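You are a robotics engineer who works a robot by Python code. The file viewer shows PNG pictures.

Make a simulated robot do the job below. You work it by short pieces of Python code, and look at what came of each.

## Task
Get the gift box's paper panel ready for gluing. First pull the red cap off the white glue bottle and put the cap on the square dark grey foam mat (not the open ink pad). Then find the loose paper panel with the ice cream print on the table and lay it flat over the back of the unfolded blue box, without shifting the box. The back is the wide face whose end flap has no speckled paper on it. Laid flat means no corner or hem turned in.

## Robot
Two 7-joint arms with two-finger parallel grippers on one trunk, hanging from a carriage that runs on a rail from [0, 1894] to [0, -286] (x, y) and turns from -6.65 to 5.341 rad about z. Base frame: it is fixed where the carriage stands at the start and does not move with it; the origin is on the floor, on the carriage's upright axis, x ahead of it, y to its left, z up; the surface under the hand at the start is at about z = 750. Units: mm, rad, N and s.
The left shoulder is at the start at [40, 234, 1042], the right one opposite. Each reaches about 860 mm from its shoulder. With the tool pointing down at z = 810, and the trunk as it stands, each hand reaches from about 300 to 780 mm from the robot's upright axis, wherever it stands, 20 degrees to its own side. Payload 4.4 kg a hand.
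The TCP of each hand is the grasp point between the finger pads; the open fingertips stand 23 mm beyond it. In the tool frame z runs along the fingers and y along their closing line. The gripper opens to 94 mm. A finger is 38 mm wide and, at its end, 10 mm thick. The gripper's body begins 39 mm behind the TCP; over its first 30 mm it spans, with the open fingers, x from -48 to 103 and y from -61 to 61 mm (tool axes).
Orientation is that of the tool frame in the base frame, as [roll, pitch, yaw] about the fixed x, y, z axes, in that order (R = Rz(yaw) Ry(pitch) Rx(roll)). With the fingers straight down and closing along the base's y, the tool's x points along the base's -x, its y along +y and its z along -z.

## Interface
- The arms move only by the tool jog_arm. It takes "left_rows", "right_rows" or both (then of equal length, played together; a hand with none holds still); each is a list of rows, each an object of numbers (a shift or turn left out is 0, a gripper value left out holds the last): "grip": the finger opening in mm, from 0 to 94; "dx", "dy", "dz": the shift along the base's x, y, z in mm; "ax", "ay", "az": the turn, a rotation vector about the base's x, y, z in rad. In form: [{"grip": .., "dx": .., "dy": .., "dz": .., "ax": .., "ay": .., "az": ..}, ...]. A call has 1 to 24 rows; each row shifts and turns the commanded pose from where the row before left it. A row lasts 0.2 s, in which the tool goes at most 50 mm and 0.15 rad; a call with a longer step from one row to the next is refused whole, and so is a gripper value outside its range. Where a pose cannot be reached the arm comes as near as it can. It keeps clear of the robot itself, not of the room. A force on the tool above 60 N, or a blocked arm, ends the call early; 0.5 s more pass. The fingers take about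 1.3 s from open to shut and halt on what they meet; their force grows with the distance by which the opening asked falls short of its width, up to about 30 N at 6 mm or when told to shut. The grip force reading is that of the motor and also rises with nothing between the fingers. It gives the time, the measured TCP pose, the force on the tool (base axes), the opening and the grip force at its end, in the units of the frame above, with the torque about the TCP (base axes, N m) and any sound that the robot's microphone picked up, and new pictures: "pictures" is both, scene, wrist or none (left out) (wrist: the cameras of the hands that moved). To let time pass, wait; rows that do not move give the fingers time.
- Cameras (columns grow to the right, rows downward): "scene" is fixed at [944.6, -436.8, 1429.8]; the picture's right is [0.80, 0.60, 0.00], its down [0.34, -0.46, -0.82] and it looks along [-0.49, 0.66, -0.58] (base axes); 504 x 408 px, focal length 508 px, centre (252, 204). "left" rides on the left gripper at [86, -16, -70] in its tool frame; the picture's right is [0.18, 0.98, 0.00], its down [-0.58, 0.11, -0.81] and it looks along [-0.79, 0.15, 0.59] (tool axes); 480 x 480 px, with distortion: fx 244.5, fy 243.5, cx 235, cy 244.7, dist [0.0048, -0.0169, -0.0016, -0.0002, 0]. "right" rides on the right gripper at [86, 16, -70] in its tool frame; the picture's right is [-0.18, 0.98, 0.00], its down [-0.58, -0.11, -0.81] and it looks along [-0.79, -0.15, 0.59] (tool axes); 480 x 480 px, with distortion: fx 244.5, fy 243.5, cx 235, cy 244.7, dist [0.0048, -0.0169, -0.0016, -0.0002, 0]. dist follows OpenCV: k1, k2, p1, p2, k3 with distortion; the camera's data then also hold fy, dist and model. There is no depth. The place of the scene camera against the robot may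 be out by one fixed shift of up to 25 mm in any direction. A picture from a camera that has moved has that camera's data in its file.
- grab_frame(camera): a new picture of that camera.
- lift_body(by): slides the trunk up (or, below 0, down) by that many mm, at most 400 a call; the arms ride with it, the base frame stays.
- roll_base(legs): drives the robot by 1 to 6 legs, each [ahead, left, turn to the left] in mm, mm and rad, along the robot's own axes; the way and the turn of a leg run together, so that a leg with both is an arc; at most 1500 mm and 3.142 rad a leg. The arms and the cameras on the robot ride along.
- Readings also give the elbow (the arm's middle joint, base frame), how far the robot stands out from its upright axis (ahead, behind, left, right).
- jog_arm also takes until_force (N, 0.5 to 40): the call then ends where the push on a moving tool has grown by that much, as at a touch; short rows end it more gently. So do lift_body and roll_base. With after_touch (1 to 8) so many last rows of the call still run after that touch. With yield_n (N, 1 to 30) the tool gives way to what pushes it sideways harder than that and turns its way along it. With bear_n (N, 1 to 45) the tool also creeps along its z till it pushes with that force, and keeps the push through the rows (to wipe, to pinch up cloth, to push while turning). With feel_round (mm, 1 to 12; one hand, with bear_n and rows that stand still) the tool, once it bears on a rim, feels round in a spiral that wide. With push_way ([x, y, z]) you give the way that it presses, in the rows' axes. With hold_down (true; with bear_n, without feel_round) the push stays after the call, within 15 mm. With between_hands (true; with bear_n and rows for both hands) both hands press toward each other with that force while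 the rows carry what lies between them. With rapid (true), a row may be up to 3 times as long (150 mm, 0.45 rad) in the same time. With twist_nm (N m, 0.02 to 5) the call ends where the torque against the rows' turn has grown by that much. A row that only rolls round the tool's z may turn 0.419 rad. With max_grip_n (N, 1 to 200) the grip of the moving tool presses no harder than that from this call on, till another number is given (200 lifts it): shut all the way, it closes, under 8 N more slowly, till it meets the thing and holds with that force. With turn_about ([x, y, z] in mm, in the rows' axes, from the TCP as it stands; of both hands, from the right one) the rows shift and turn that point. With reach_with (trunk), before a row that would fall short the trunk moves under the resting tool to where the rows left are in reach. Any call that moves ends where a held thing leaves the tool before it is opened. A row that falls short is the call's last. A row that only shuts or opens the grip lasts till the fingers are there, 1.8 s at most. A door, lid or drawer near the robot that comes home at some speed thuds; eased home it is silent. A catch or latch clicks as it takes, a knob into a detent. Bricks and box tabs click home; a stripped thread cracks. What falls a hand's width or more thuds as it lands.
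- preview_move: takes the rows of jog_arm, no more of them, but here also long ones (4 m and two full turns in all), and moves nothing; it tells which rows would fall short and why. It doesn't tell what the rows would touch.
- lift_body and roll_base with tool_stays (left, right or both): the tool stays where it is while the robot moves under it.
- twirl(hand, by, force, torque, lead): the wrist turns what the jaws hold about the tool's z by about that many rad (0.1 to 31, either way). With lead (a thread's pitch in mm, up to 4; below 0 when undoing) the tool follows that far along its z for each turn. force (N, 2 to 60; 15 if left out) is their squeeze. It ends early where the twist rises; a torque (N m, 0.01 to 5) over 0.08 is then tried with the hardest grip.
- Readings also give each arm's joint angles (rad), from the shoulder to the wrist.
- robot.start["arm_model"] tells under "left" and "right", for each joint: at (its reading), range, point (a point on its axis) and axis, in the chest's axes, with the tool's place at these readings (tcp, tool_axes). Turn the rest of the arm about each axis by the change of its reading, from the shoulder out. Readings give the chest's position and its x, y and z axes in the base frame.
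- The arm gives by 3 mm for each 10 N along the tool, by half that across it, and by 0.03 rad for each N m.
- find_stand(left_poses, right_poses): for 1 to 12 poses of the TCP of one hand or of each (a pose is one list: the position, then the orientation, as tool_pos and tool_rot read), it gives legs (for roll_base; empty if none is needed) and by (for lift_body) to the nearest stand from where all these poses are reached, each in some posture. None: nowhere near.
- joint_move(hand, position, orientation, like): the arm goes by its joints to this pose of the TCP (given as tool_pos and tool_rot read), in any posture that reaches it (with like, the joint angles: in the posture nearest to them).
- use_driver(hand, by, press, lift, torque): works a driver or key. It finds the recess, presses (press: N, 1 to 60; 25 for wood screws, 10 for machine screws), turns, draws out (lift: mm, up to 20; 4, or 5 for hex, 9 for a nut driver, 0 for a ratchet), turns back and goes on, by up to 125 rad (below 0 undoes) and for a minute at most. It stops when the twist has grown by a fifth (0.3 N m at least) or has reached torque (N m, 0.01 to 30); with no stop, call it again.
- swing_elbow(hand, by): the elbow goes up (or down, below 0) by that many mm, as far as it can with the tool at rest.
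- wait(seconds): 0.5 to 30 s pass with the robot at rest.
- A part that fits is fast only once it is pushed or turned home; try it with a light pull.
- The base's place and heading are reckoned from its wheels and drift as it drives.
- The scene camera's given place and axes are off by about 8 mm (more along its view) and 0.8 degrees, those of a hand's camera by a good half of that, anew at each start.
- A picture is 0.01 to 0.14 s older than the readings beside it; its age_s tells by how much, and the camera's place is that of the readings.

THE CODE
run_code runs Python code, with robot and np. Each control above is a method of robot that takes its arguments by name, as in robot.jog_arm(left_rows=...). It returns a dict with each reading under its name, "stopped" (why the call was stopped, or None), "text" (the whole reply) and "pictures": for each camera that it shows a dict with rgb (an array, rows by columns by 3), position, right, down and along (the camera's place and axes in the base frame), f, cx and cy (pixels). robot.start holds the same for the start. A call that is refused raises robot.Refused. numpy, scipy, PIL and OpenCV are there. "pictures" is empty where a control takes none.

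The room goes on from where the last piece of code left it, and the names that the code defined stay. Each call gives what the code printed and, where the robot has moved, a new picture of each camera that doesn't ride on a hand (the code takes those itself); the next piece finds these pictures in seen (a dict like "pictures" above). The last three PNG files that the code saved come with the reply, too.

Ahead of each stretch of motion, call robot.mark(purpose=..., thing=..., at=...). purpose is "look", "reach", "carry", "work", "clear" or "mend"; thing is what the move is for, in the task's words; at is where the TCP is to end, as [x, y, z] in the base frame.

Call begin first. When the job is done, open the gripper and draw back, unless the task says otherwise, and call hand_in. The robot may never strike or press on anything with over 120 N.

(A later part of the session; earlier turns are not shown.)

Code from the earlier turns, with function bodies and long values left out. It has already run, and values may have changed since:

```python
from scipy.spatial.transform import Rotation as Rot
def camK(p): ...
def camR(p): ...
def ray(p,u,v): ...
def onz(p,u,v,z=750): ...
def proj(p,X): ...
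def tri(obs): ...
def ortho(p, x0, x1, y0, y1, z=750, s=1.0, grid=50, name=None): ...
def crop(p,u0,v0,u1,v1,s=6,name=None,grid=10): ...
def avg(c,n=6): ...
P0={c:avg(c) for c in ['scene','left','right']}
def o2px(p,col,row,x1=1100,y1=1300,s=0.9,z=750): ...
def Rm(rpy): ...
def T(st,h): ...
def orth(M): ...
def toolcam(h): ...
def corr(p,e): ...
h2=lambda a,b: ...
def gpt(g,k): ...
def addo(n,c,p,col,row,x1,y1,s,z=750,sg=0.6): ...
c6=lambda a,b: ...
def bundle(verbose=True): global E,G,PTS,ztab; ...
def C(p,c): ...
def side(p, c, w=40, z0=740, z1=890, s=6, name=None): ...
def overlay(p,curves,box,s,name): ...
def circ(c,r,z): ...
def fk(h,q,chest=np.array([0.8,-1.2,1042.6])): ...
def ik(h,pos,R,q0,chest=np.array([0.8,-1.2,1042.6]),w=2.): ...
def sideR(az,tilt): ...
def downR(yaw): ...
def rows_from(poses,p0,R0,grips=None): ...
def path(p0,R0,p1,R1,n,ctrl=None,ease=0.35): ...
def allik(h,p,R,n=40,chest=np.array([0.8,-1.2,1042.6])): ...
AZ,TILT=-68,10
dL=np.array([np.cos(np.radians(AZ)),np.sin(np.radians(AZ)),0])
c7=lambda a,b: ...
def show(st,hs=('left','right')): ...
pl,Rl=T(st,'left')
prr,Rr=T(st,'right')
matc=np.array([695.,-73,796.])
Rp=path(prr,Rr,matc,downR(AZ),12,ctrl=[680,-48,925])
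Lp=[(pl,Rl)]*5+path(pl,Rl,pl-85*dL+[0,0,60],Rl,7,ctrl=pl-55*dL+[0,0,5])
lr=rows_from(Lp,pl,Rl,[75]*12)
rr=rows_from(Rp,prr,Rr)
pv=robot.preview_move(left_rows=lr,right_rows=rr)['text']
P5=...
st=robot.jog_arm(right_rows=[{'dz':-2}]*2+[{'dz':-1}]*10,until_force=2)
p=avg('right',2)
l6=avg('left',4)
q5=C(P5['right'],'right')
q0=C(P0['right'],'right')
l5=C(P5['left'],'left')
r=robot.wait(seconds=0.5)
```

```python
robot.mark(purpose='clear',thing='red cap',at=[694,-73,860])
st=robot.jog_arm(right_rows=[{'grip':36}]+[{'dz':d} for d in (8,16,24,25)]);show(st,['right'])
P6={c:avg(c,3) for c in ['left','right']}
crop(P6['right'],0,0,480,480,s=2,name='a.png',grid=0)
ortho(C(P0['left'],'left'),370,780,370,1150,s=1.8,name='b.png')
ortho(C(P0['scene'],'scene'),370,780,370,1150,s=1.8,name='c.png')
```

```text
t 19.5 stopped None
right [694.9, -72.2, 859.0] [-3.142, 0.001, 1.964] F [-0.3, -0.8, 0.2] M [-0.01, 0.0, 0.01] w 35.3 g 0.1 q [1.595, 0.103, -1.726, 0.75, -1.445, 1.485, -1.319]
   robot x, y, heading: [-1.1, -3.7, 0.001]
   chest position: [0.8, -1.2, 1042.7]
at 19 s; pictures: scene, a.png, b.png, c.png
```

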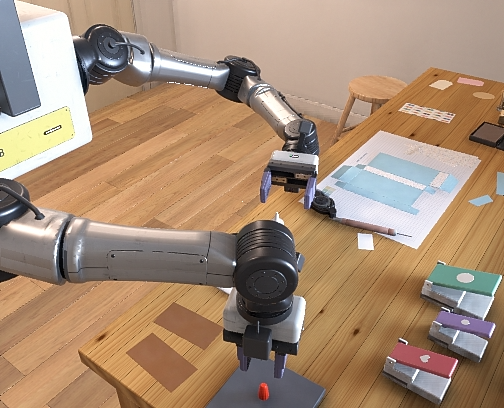

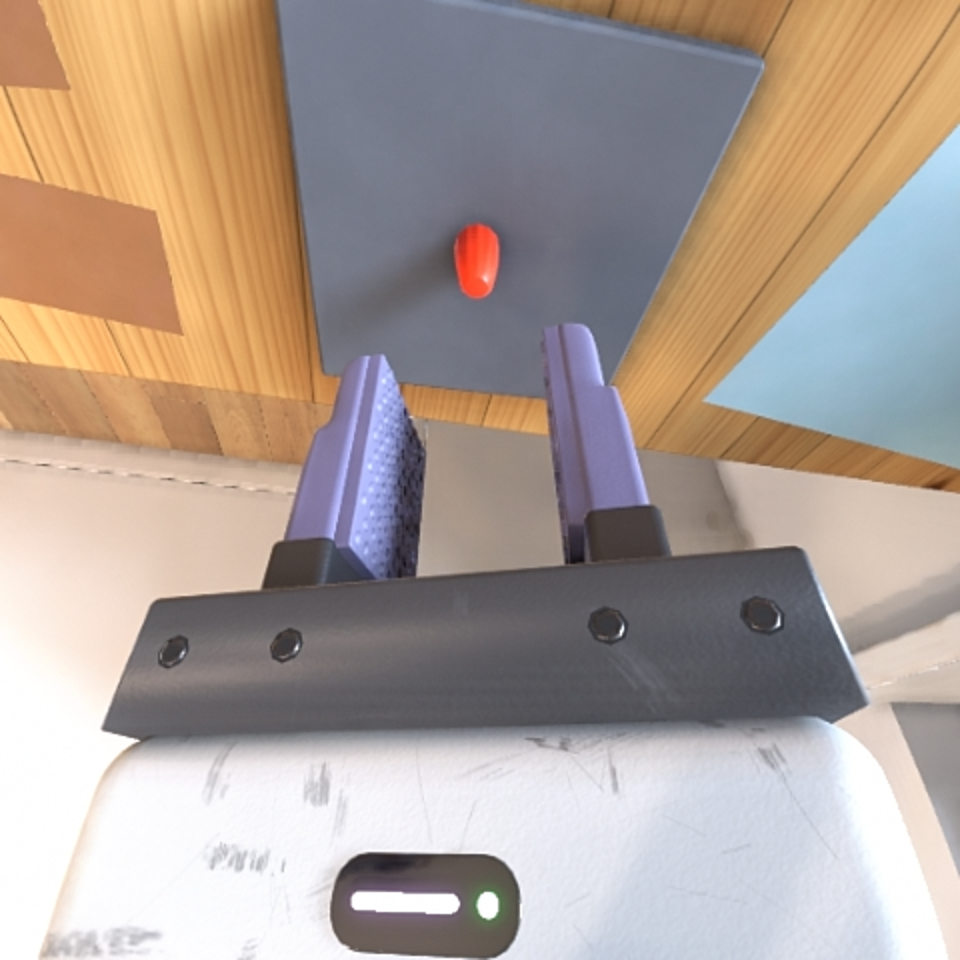

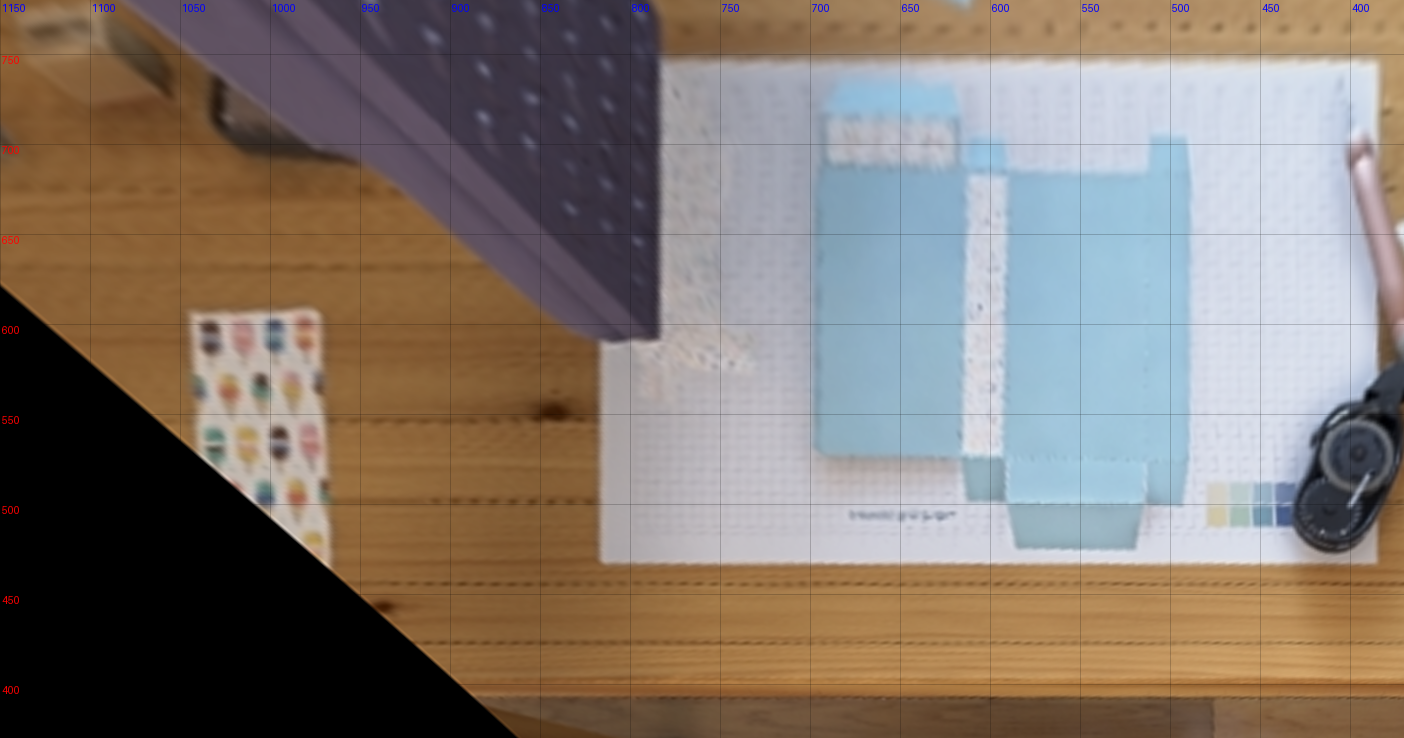

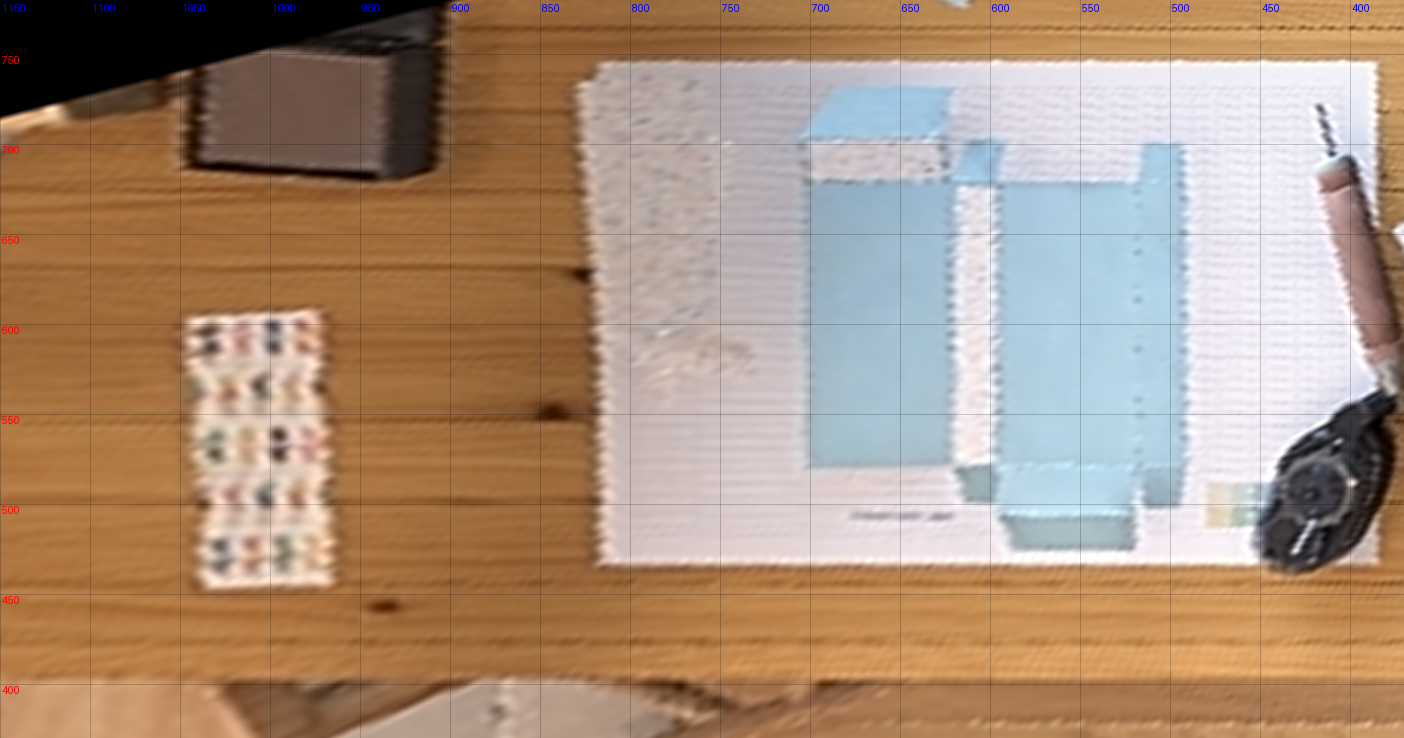

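```python
def edgeR(phi,yaw=0):
    f=np.radians(phi);z=np.array([np.cos(f),0,-np.sin(f)]);x=np.array([0,-1.,0])
    return Rot.from_euler('z',yaw,degrees=True).as_matrix()@np.stack([x,np.cross(z,x),z],1)
def tcp_for(pt,R,tp): return np.array(pt,float)-R@np.array(tp,float)
pl,Rl=T(st,'left');prr,Rr=T(st,'right')
for Yb in (250,350,450,550):
    o=np.array([0,Yb,0])
    keys=[(tcp_for([470,1003,830],edgeR(60),[0,-47,23]),edgeR(60),8),(tcp_for([470,1003,750],edgeR(60),[0,-47,23]),edgeR(60),2),(tcp_for([398,1003,750],edgeR(60),[0,-47,23]),edgeR(60),2),
      (tcp_for([397,1003,750],edgeR(35),[0,0,23]),edgeR(35),2),(tcp_for([450,1003,900],edgeR(40),[0,0,23]),edgeR(40),2),(tcp_for([600,551,900],edgeR(45),[0,0,23]),edgeR(45),5),(tcp_for([540,551,762],edgeR(45),[0,0,23]),edgeR(45),3)]
    ps_=[];a,b=pl,Rl;q=np.array(st['left_joint angles'])
    print('Yb',Yb)
    for p_,R_,n in keys:
        seg=path(a,b,p_-o,R_,n,ease=0);ps_+=seg;a,b=p_-o,R_
        for pp,RR_ in seg: q,e=ik('left',pp,RR_,q)
        print('  ',q.round(2),round(e,1),fk('left',q)[2][3].round())
    print(robot.preview_move(left_rows=rows_from(ps_,pl,Rl))['text'])
```

```text
Yb 250
   [ 0.51  1.64 -0.84  1.26  2.   -0.8   1.06] 0.0 [  57.  608. 1056.]
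   [ 0.45  1.53 -0.9   1.17  2.04 -0.68  0.96] 0.0 [  75.  606. 1017.]
   [ 0.44  1.72 -1.16  1.35  2.42 -0.5   0.73] 0.0 [  40.  608. 1074.]
   [ 1.79  1.76 -2.3   1.34  2.83 -0.38  0.16] 0.2 [  -1.  605. 1012.]
   [ 1.63  1.72 -1.68  1.36  2.   -0.72  1.  ] 0.0 [  16.  608. 1038.]
   [ 1.59  1.06 -1.63  2.    0.87 -1.11  2.69] 0.0 [ 251.  544. 1044.]
   [ 1.31  1.11 -1.72  2.1   0.46 -1.01  2.96] 0.0 [227. 555. 988.]
every row is in reach
Yb 350
   [ 0.5   1.75 -0.9   1.66  1.75 -0.65  1.49] 0.0 [  37.  606. 1089.]
   [ 0.44  1.64 -0.97  1.59  1.68 -0.52  1.49] 0.0 [  57.  609. 1050.]
   [ 0.44  1.81 -1.18  1.74  1.84 -0.31  1.38] 0.0 [  25.  604. 1104.]
   [ 0.51  1.79 -1.32  1.73  1.4   0.21  1.8 ] 0.2 [  23.  605. 1091.]
   [-0.19  2.24 -0.73  1.75  1.15  0.33  2.52] 0.0 [ 105.  541. 1249.]
   [-0.81  2.54  0.31  2.01  2.83  0.34  1.27] 91.1 [ 287.  439. 1238.]
   [-1.12  2.54  0.31  2.13  2.83  0.75  1.13] 74.4 [ 336.  438. 1152.]
every row is in reach
Yb 450
   [ 0.58  1.74 -0.93  1.96  1.36 -0.71  1.98] 0.0 [  36.  607. 1084.]
   [ 0.51  1.63 -1.02  1.89  1.18 -0.58  2.07] 0.0 [  57.  609. 1047.]
   [ 0.5   1.81 -1.2   2.04  1.01 -0.4   2.26] 0.0 [  22.  604. 1100.]
   [ 1.48  1.82 -2.09  2.04  0.05 -0.25  2.97] 0.1 [ -25.  603. 1033.]
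   [ 1.23  1.8  -1.37  2.05  1.22 -0.59  2.04] 0.0 [ -11.  605. 1067.]
   [ 1.4   0.57 -1.39  1.94  0.7  -1.51  2.89] 0.0 [369. 410. 991.]
   [ 1.05  0.59 -1.41  2.05  0.35 -1.5   2.97] 0.0 [327. 417. 883.]
every row is in reach
Yb 550
   [ 0.7   1.61 -0.97  2.2   1.07 -0.93  2.34] 0.0 [  60.  608. 1047.]
   [ 0.6   1.53 -1.07  2.12  0.86 -0.8   2.44] 0.0 [  78.  606. 1015.]
   [ 0.54  1.7  -1.19  2.28  0.66 -0.68  2.65] 0.0 [  40.  608. 1067.]
   [ 1.88  1.77 -2.5   2.27  0.01 -0.58  2.97] 0.2 [  -6.  604. 1001.]
   [ 1.96  1.72 -2.    2.3   0.92 -0.88  2.37] 0.0 [  20.  608. 1020.]
   [ 1.42  0.31 -1.42  1.79  0.67 -1.59  2.97] 0.0 [403. 319. 992.]
   [ 1.02  0.32 -1.38  1.9   0.29 -1.62  2.97] 0.0 [355. 321. 856.]
every row is in reach
at 19 s; pictures: scene
```

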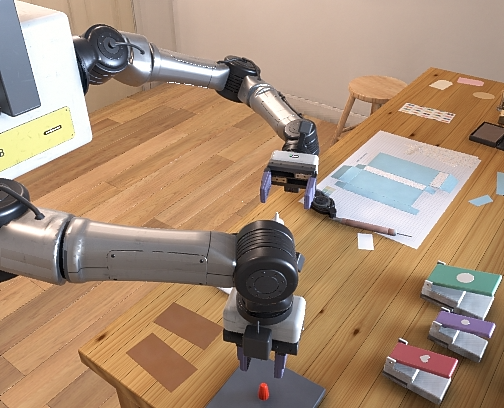

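```python
robot.mark(purpose='reach',thing='paper panel with the ice cream print',at=[505,590,858])
st=robot.roll_base(legs=[[0,320,0]]);show(st)
P7={c:avg(c,4) for c in ['left','right','scene']}
crop(P7['left'],0,0,480,480,s=2,name='a.png',grid=0)
ortho(C(P7['left'],'left'),370,780,150,750,s=2,name='b.png')
```

```text
t 21.9 stopped None
left [506.4, 587.9, 857.5] [-3.124, -1.397, -1.202] F [0.9, -0.1, 0.1] M [-0.02, -0.03, 0.0] w 75.6 g 0.1 q [0.583, 1.143, -0.775, 1.852, 2.52, -0.637, 1.742]
right [695.0, 245.5, 860.3] [-3.14, 0.003, 1.96] F [0.1, 0.8, -0.3] M [-0.03, 0.04, -0.02] w 35.3 g 0.0 q [1.595, 0.101, -1.726, 0.749, -1.443, 1.487, -1.321]
   robot x, y, heading: [0.1, 318.7, -0.003]
   chest position: [-0.5, 319.3, 1040.2]
at 22 s; pictures: scene, a.png, b.png
```

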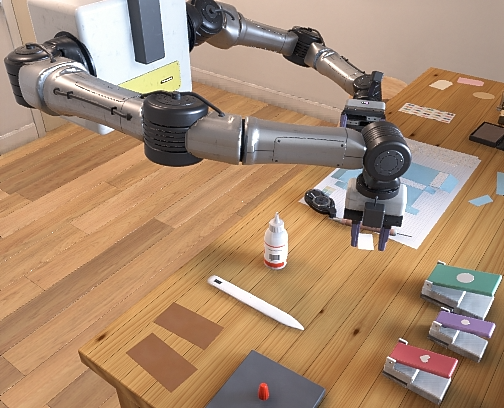

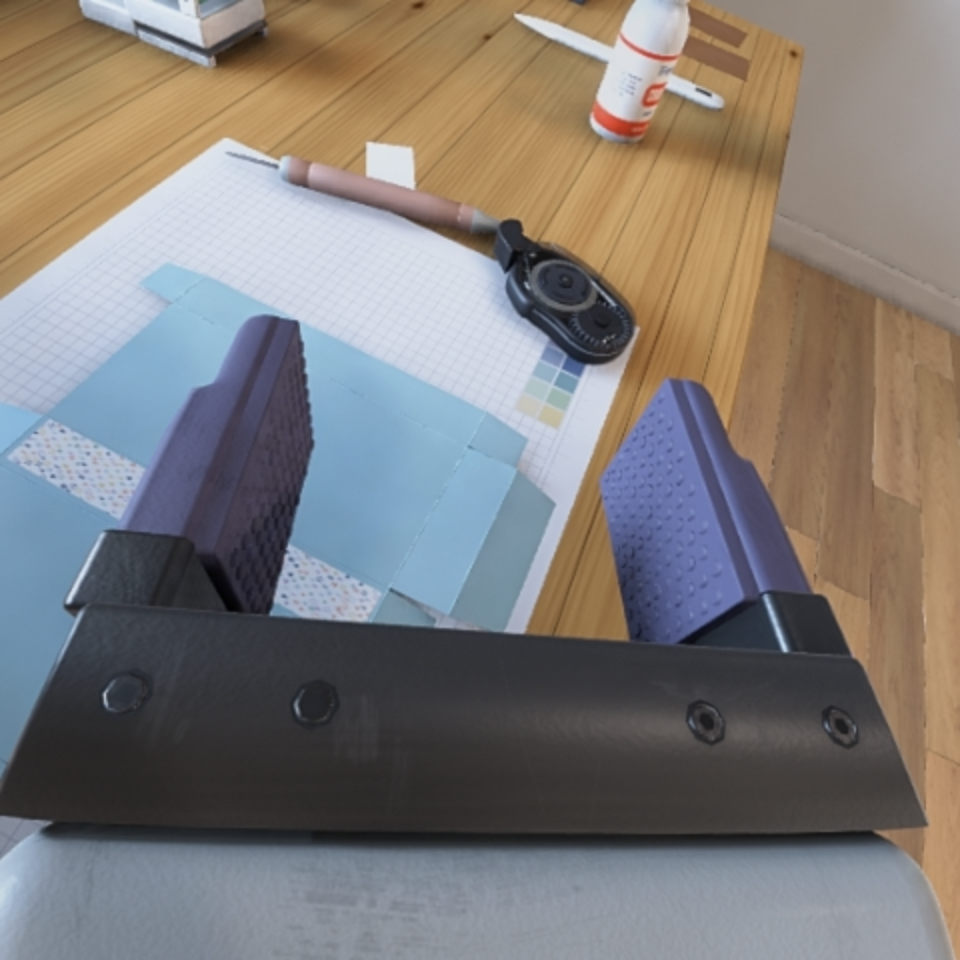

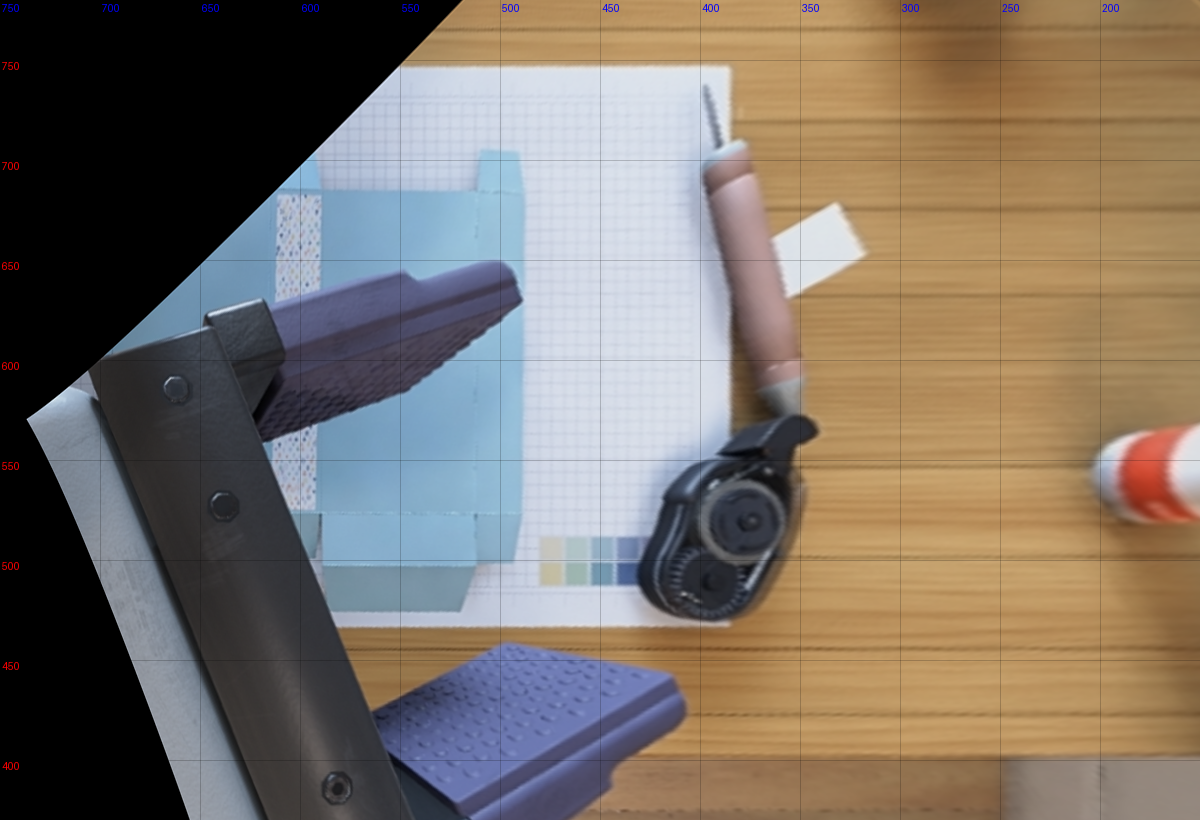

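```python
l7=C(P7['left'],'left');l0=C(P0['left'],'left');s0=C(P0['scene'],'scene')
def opx(p,col,row,x1,y1,s): return proj(p,[x1-row/s,y1-col/s,750])[0]
BOX={}
for n,a,b,c in [('nearR',(470,446),(1146,461),(1137,465)),('nearL',(389,588),(1004,458),(997,464)),('farR',(173,303),(1148,174),(1138,183)),('farL',(47,414),(1008,172),(999,183))]:
    X,e=tri([(l7,*h2(*a)),(l0,*opx(l0,*b,780,1150,1.8)),(s0,*opx(s0,*c,780,1150,1.8))]);BOX[n]=X;print(n,X.round(1),np.round(e,1))
pl,Rl=T(st,'left');prr,Rr=T(st,'right')
RS=edgeR(65,2.3)
pre=tcp_for([470,1002.5,815],RS,[0,-47,23])
N=16
Lp=path(pl,Rl,pre,RS,N,ctrl=[450,900,900],ease=0.15)
Rp=path(prr,Rr,[470,40,960],downR(-60),N,ctrl=[650,120,980])
lr=rows_from(Lp,pl,Rl,[94]*N);rr=rows_from(Rp,prr,Rr)
def chk(rows): return max(np.linalg.norm([r.get(k,0) for k in('dx','dy','dz')]) for r in rows),max(np.linalg.norm([r.get(k,0) for k in('ax','ay','az')]) for r in rows)
print(chk(lr),chk(rr))
pv=robot.preview_move(left_rows=lr,right_rows=rr)['text'];print(pv)
if 'every row' in pv and chk(lr)[1]<.15:
    robot.mark(purpose='reach',thing='paper panel with the ice cream print',at=(pre-[0,0,65]).tolist())
    st=robot.jog_arm(left_rows=lr,right_rows=rr);show(st)
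    P8={c:avg(c,4) for c in ['left','scene']};S8=st
    crop(P8['left'],0,0,480,480,s=2,name='a.png',grid=0)
    ortho(C(P8['left'],'left'),350,650,880,1130,s=3.5,name='b.png',grid=20)
```

```text
nearR [522.6 513.6 752.7] [0.7 0.6 1.1]
nearL [523.7 591.  753.3] [0.6 0.3 0.6]
farR [680.3 512.9 753.3] [1.2 0.9 0.6]
farL [680.3 589.1 754.2] [0.7 0.3 0.5]
(np.float64(33.759875192623625), np.float64(0.10117315515701344)) (np.float64(27.064570736110376), np.float64(0.01126839748394488))
every row is in reach
t 25.6 stopped None
left [418.0, 999.8, 813.9] [-2.709, -0.002, -1.535] F [0.0, 0.8, 0.1] M [-0.02, 0.03, 0.04] w 94.0 g 0.1 q [0.424, 1.7, -0.799, 1.538, 1.77, -0.778, 1.44]
right [469.8, 40.1, 959.3] [3.141, -0.003, 2.093] F [0.0, -0.1, 0.3] M [-0.01, -0.03, -0.02] w 35.3 g 0.0 q [1.836, 0.995, -1.676, 1.972, -1.388, 1.621, -1.121]
   robot x, y, heading: [0.1, 319.0, -0.003]
   chest position: [-0.4, 319.1, 1040.1]
at 26 s; pictures: scene, a.png, b.png
```

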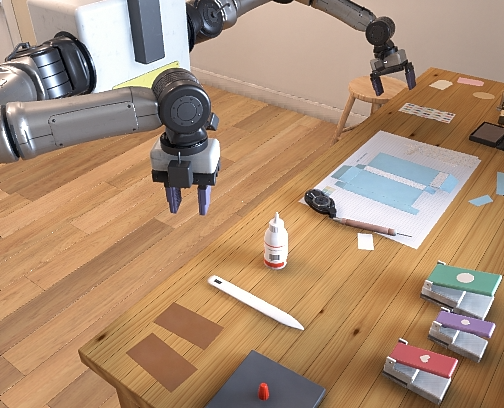

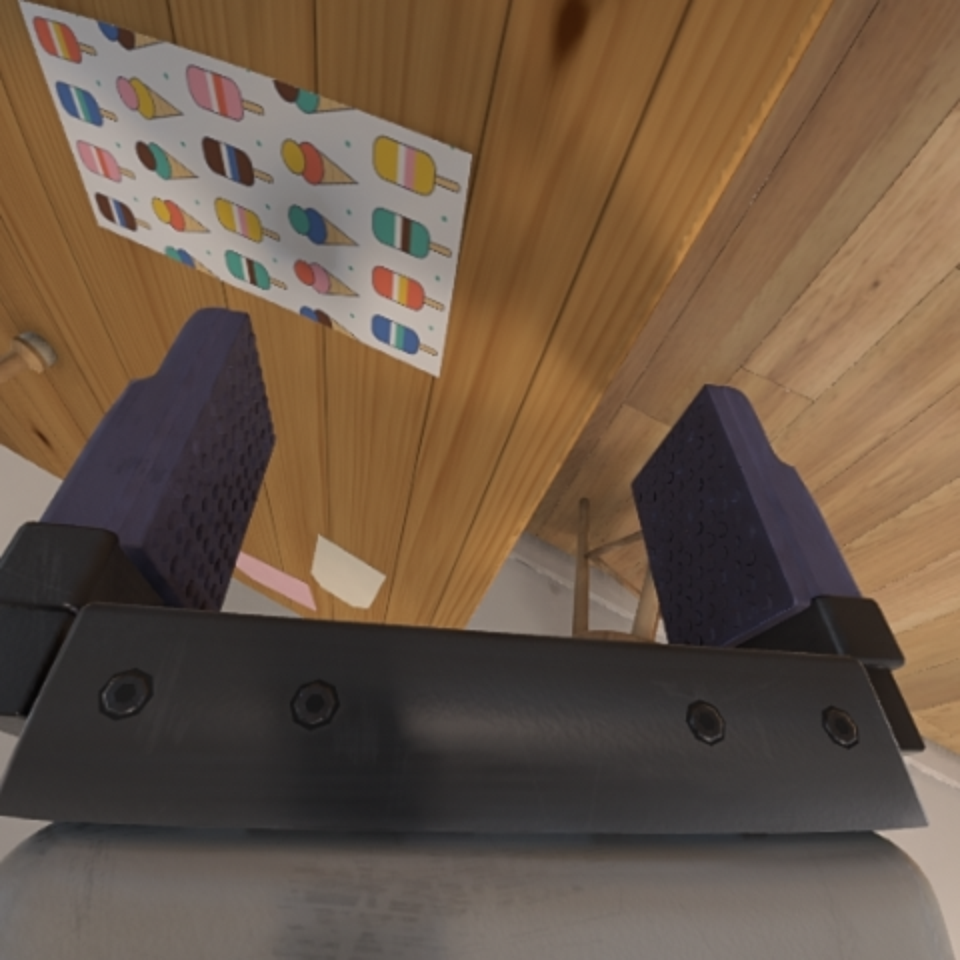

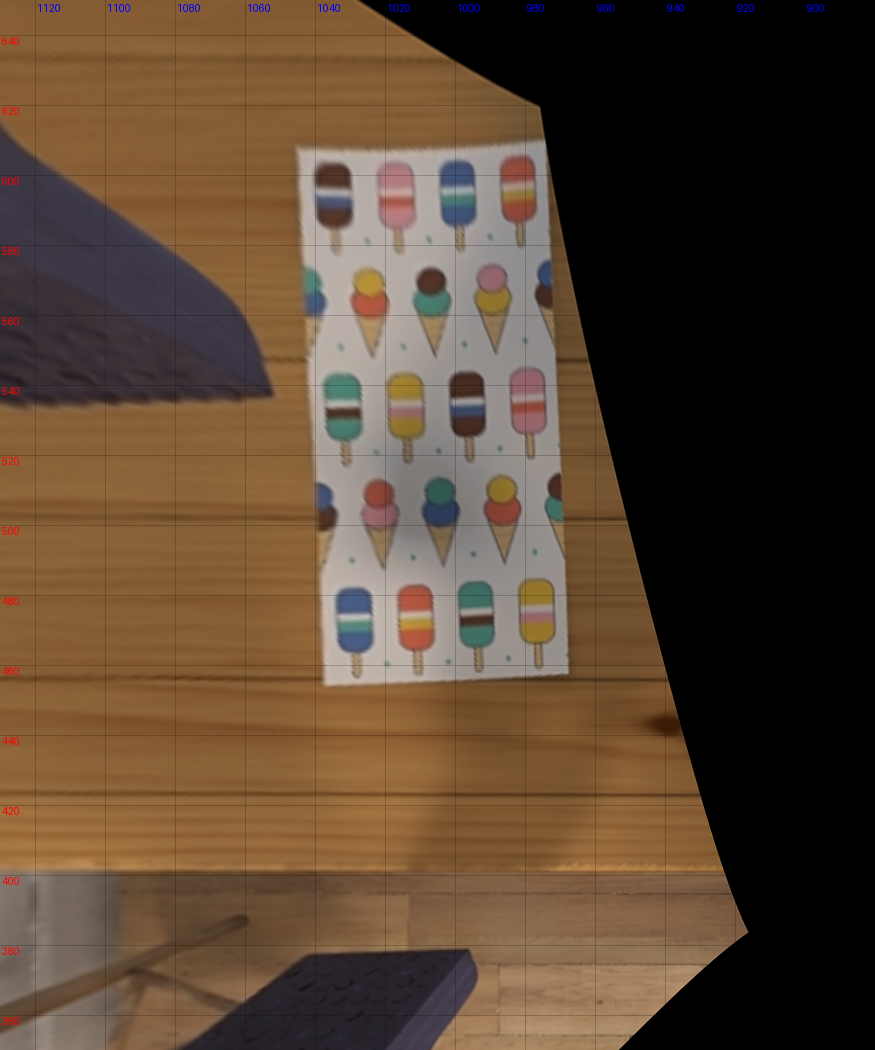

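```python
pl,Rl=T(st,'left');RS=edgeR(65,2.6)
tgt=tcp_for([477,1003.5,756],RS,[0,-47.3,23])
st=robot.jog_arm(left_rows=rows_from(path(pl,Rl,tgt,RS,4),pl,Rl));show(st,['left'])
st=robot.jog_arm(left_rows=[{'dz':-1.5}]*8,until_force=3);show(st,['left'])
def tipU(st): 
    t,R=T(st,'left');return t+R@np.array([0,-st['left_gripper_width']/2,23])
def tipL(st): 
    t,R=T(st,'left');return t+R@np.array([0,st['left_gripper_width']/2,23])
print(tipU(st),tipL(st))
P9=avg('left',3);crop(P9,0,0,480,480,s=2,name='a.png',grid=0)
ortho(C(P9,'left'),350,650,880,1130,s=3.5,name='b.png',grid=20)
```

```text
t 26.8 stopped None
left [424.3, 1003.1, 757.2] [-2.705, 0.001, -1.521] F [-0.7, -0.1, 0.4] M [-0.01, 0.01, -0.01] w 94.0 g 0.2 q [0.387, 1.599, -0.824, 1.464, 1.705, -0.707, 1.447]
   robot x, y, heading: [0.1, 319.0, -0.003]
   chest position: [-0.5, 319.1, 1040.1]
t 28.7 stopped stopped in row 7 (left hand): the force on the tool changed by as much as was asked; the commanded pose now lies on the row's line, as far along as the tool got
left [423.9, 1001.6, 752.2] [-2.703, 0.0, -1.522] F [0.2, 0.4, 1.8] M [0.02, -0.05, 0.0] w 94.0 g 0.0 q [0.382, 1.592, -0.829, 1.463, 1.7, -0.695, 1.449]
   robot x, y, heading: [0.1, 319.1, -0.003]
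   chest position: [-0.3, 319.3, 1040.1]
   stopped in row 7 (left hand): the force on the tool changed by as much as was asked; the commanded pose now lies on the row's line, as far along as the tool got
[ 476.15649679 1004.15195088  751.33623514] [ 391.15487531 1000.00088879  711.41765514]
at 29 s; pictures: scene, a.png, b.png
```

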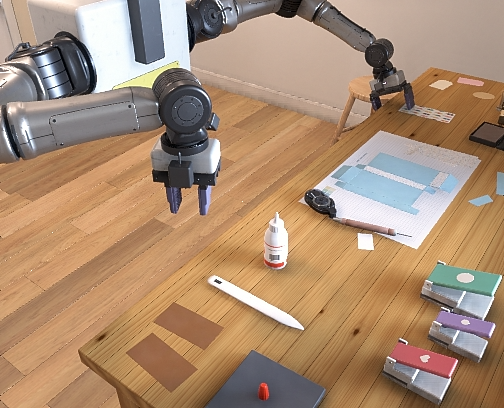

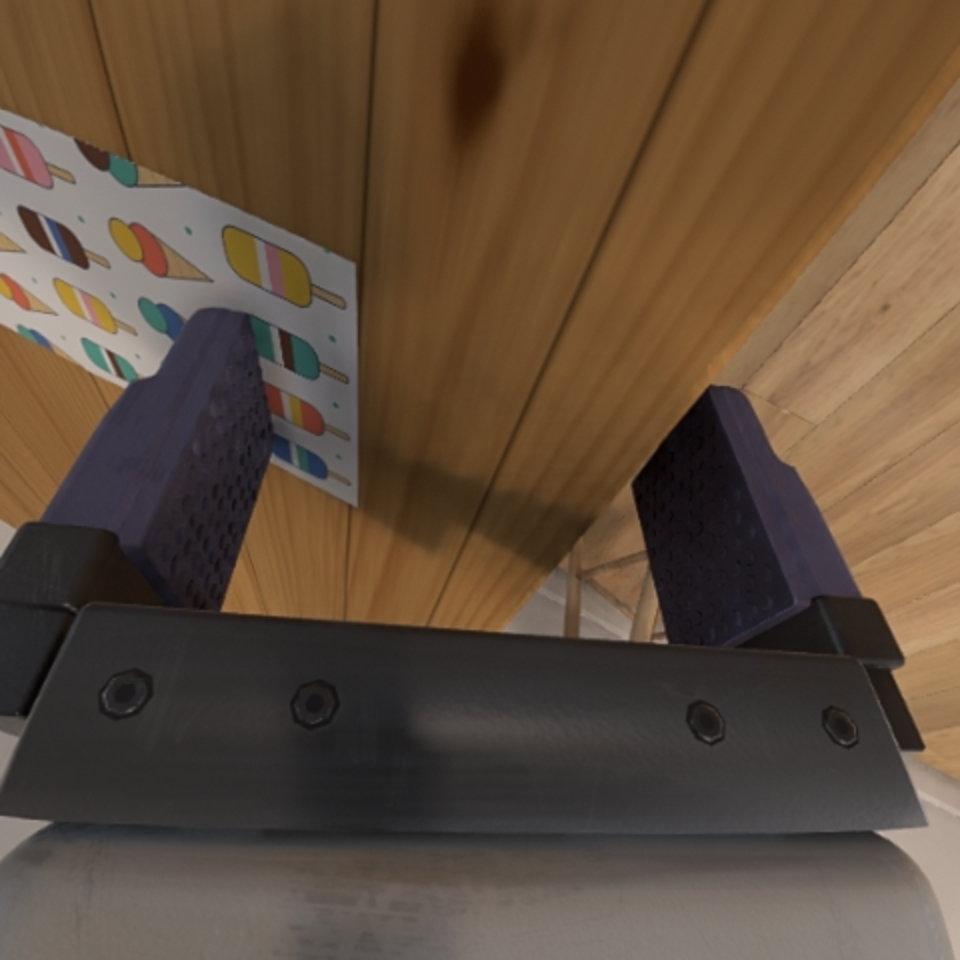

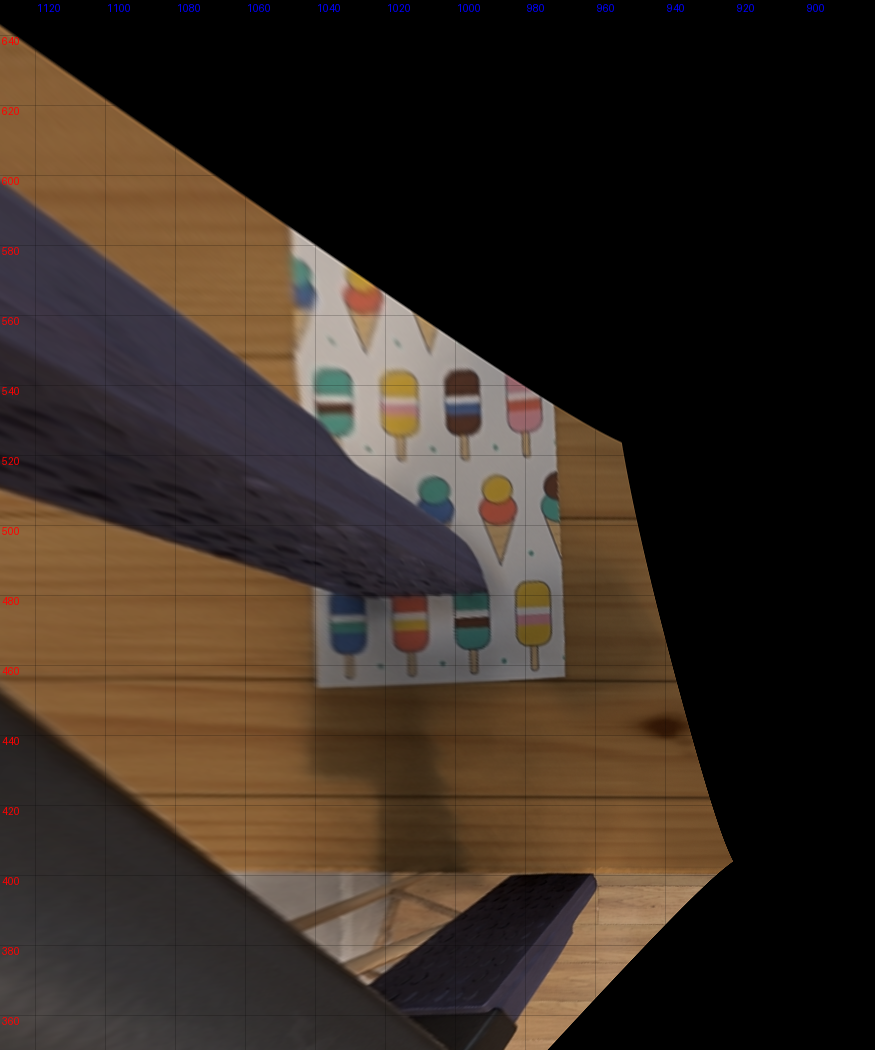

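```python
ax=np.array([np.cos(np.radians(2.6)),np.sin(np.radians(2.6)),0])
robot.mark(purpose='work',thing='paper panel with the ice cream print, slid to the table edge',at=(np.array(st['left_tool_pos'])-72*ax).tolist())
st=robot.jog_arm(left_rows=[{'dx':-d*ax[0],'dy':-d*ax[1]} for d in (1,3,5,7,8)],bear_n=4,push_way=[0,0,-1]);show(st,['left'])
print(tipU(st),tipL(st))
P10=avg('left',3);crop(P10,0,0,480,480,s=2,name='a.png',grid=0)
ortho(C(P10,'left'),350,650,880,1130,s=3.5,name='b.png',grid=20)
```

```text
t 30.1 stopped None
left [400.4, 1001.5, 751.4] [-2.697, 0.0, -1.521] F [1.3, -0.2, 3.4] M [-0.01, -0.17, 0.04] w 94.0 g 0.0 q [0.342, 1.67, -0.89, 1.527, 1.775, -0.592, 1.433]
   robot x, y, heading: [0.1, 319.1, -0.003]
   chest position: [-0.3, 319.5, 1040.1]
[ 452.65815428 1004.10441719  750.85016143] [367.90146946 999.8803536  710.42168551]
at 30 s; pictures: scene, a.png, b.png
```

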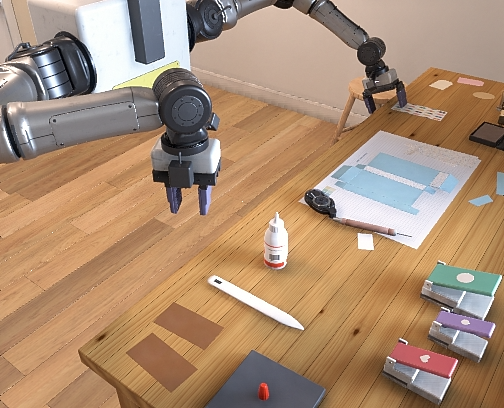

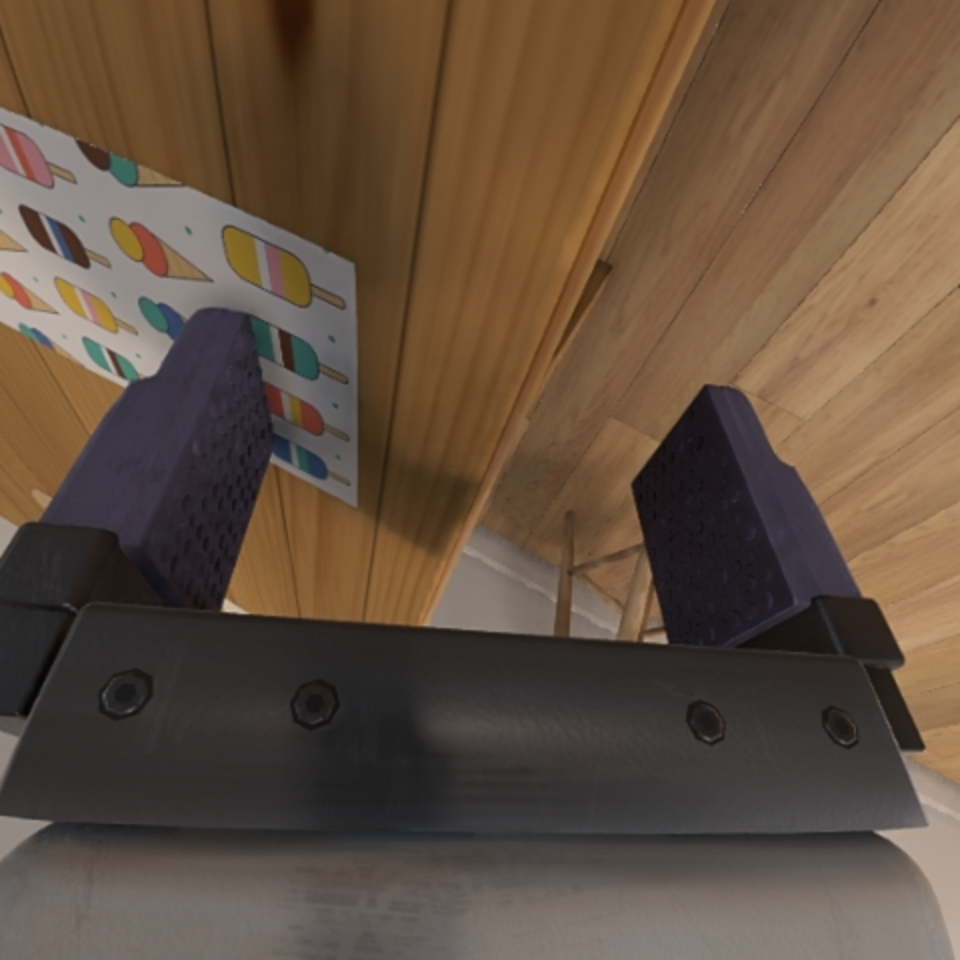

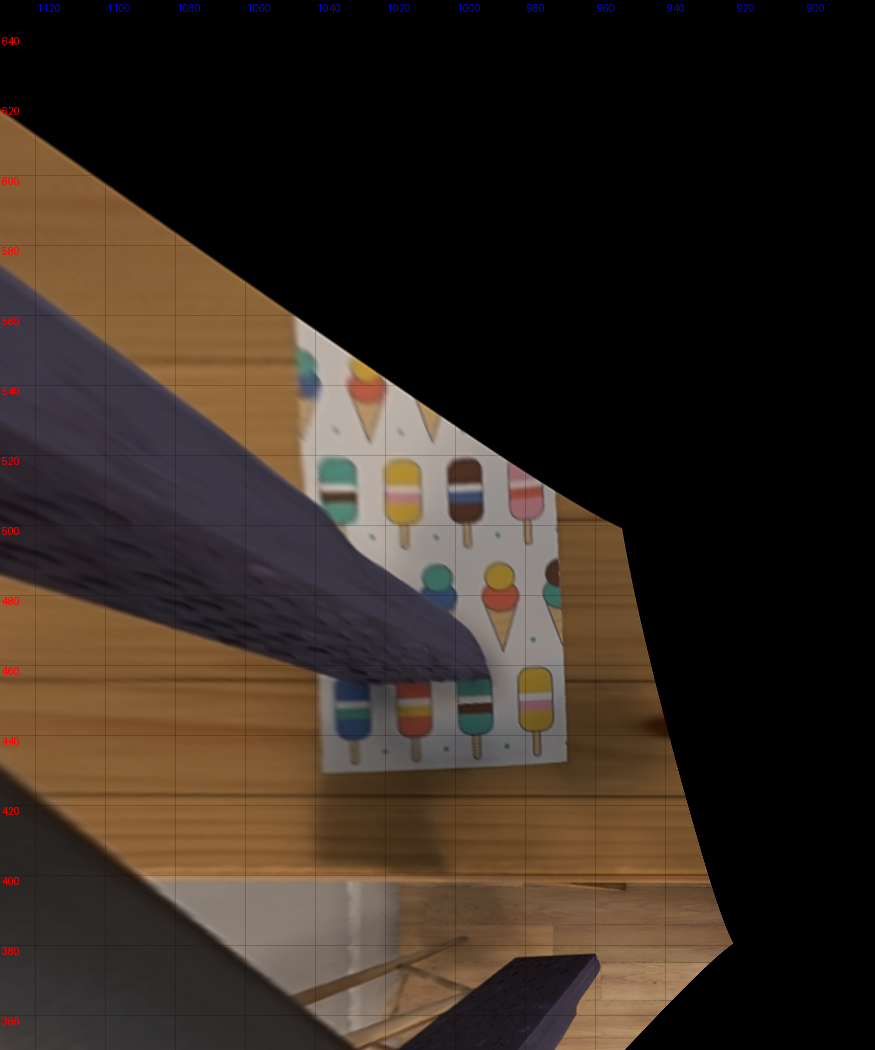

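```python
st=robot.jog_arm(left_rows=[{'dx':-d*ax[0],'dy':-d*ax[1]} for d in (7,9,9,9,7,5,3)],bear_n=3,push_way=[0,0,-1]);show(st,['left'])
print(tipU(st),tipL(st))
P11=avg('left',3);S11=st;crop(P11,0,0,480,480,s=2,name='a.png',grid=0)
ortho(C(P11,'left'),350,650,880,1130,z=751,s=3.5,name='b.png',grid=20)
sc=avg('scene',4);crop(sc,340,60,470,150,s=8,name='c.png')
```

```text
t 32.0 stopped None
left [351.0, 1000.3, 751.3] [-2.699, 0.0, -1.521] F [1.7, -0.5, 2.6] M [-0.01, -0.11, 0.0] w 94.0 g 0.1 q [0.33, 1.801, -1.042, 1.641, 1.918, -0.433, 1.354]
   robot x, y, heading: [0.1, 319.1, -0.003]
   chest position: [-0.3, 319.3, 1040.1]
[ 403.25695145 1002.90435724  750.64551658] [318.41967948 998.67627739 710.38684515]
at 32 s; pictures: scene, a.png, b.png, c.png
```

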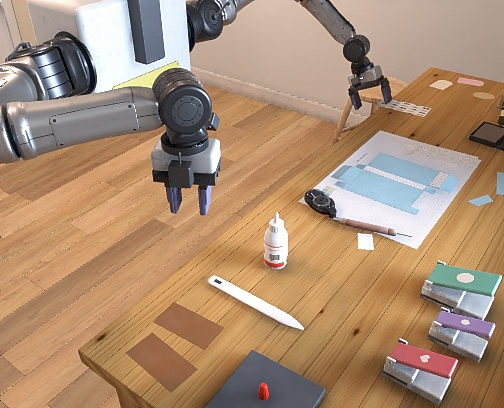

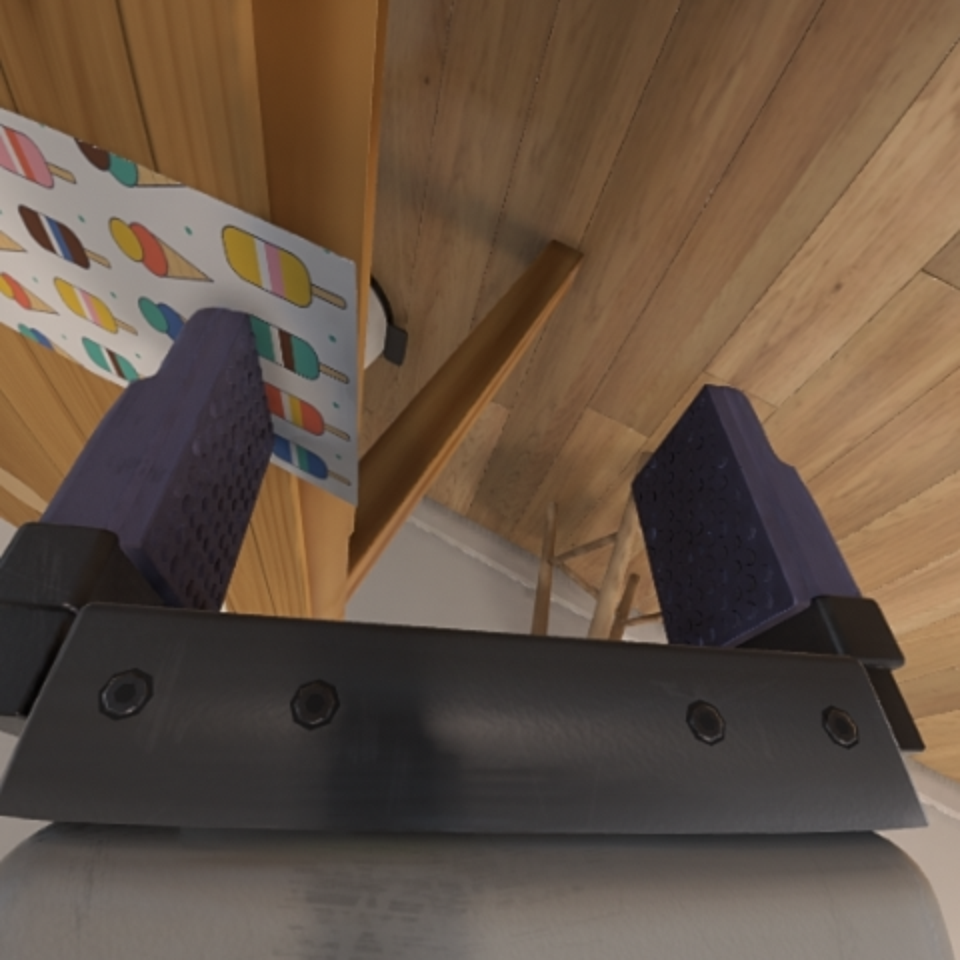

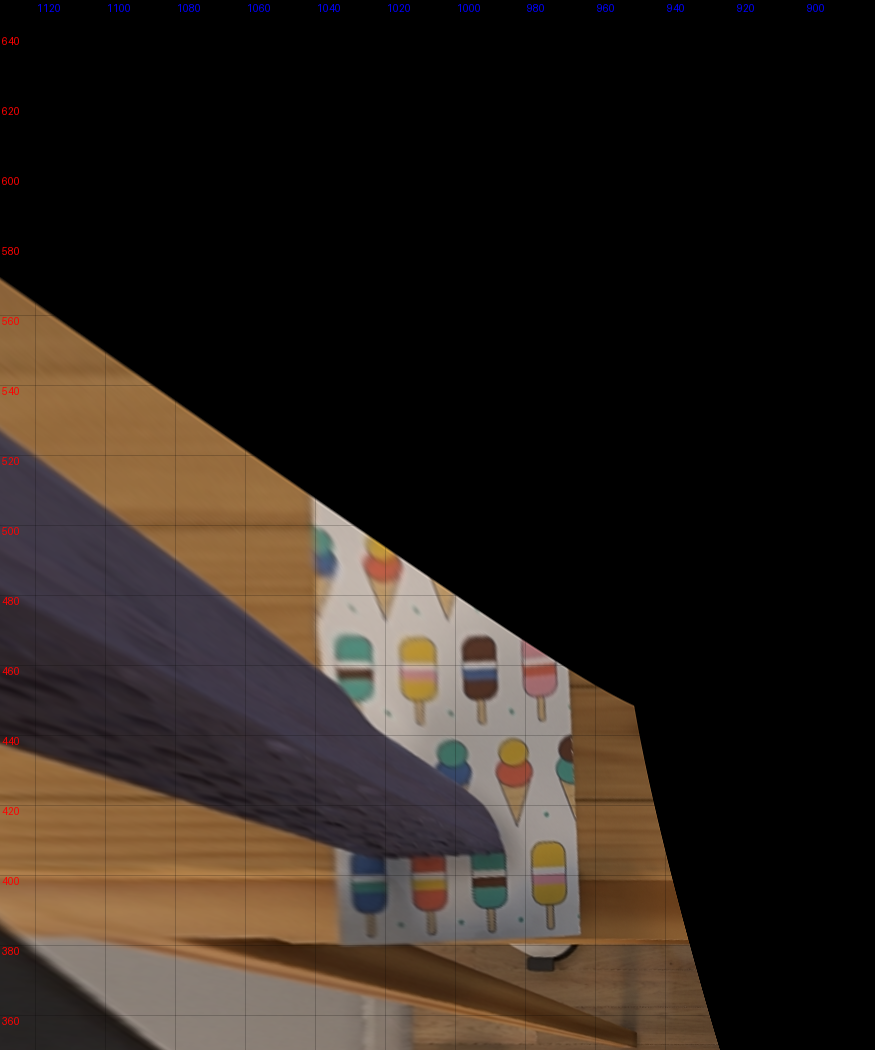

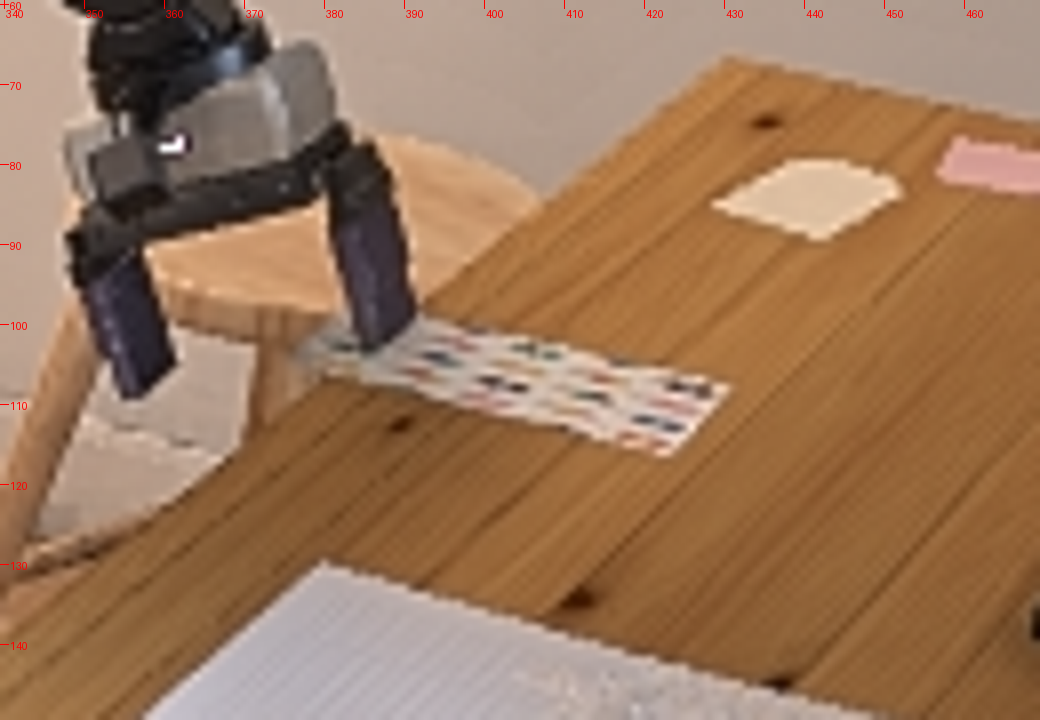

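```python
pl,Rl=T(st,'left');ch=np.array(st['chest position'])
q=np.array(st['left_joint angles'])
for phi in (60,55,50,45,40,35,30,25,20):
    R=edgeR(phi,2.6);q,e=ik('left',tcp_for([402,1001,757],R,[0,0,23]),R,q,ch);print(phi,q.round(2),round(e,2),fk('left',q,ch)[2][3].round())
```

```text
60 [ 0.36  1.76 -0.95  1.6   1.87 -0.48  1.39] 0.01 [  41.  926. 1089.]
55 [ 0.39  1.78 -1.02  1.62  1.94 -0.35  1.32] 0.01 [  35.  926. 1093.]
50 [ 0.47  1.78 -1.13  1.64  2.05 -0.24  1.2 ] 0.03 [  28.  926. 1091.]
45 [ 0.66  1.78 -1.32  1.65  2.19 -0.15  1.03] 0.07 [  17.  926. 1082.]
40 [ 1.01  1.77 -1.63  1.66  2.34 -0.11  0.81] 0.11 [   1.  927. 1063.]
35 [ 1.44  1.8  -2.    1.66  2.45 -0.1   0.62] 0.1 [ -19.  925. 1035.]
30 [ 1.81  1.86 -2.28  1.66  2.49 -0.11  0.48] 0.05 [ -38.  919. 1001.]
25 [ 2.06  1.95 -2.44  1.65  2.48 -0.14  0.38] 0.03 [-55. 909. 963.]
20 [ 2.24  2.05 -2.51  1.63  2.47 -0.18  0.29] 0.01 [-66. 895. 923.]
at 32 s; pictures: none, as the robot has not moved
```

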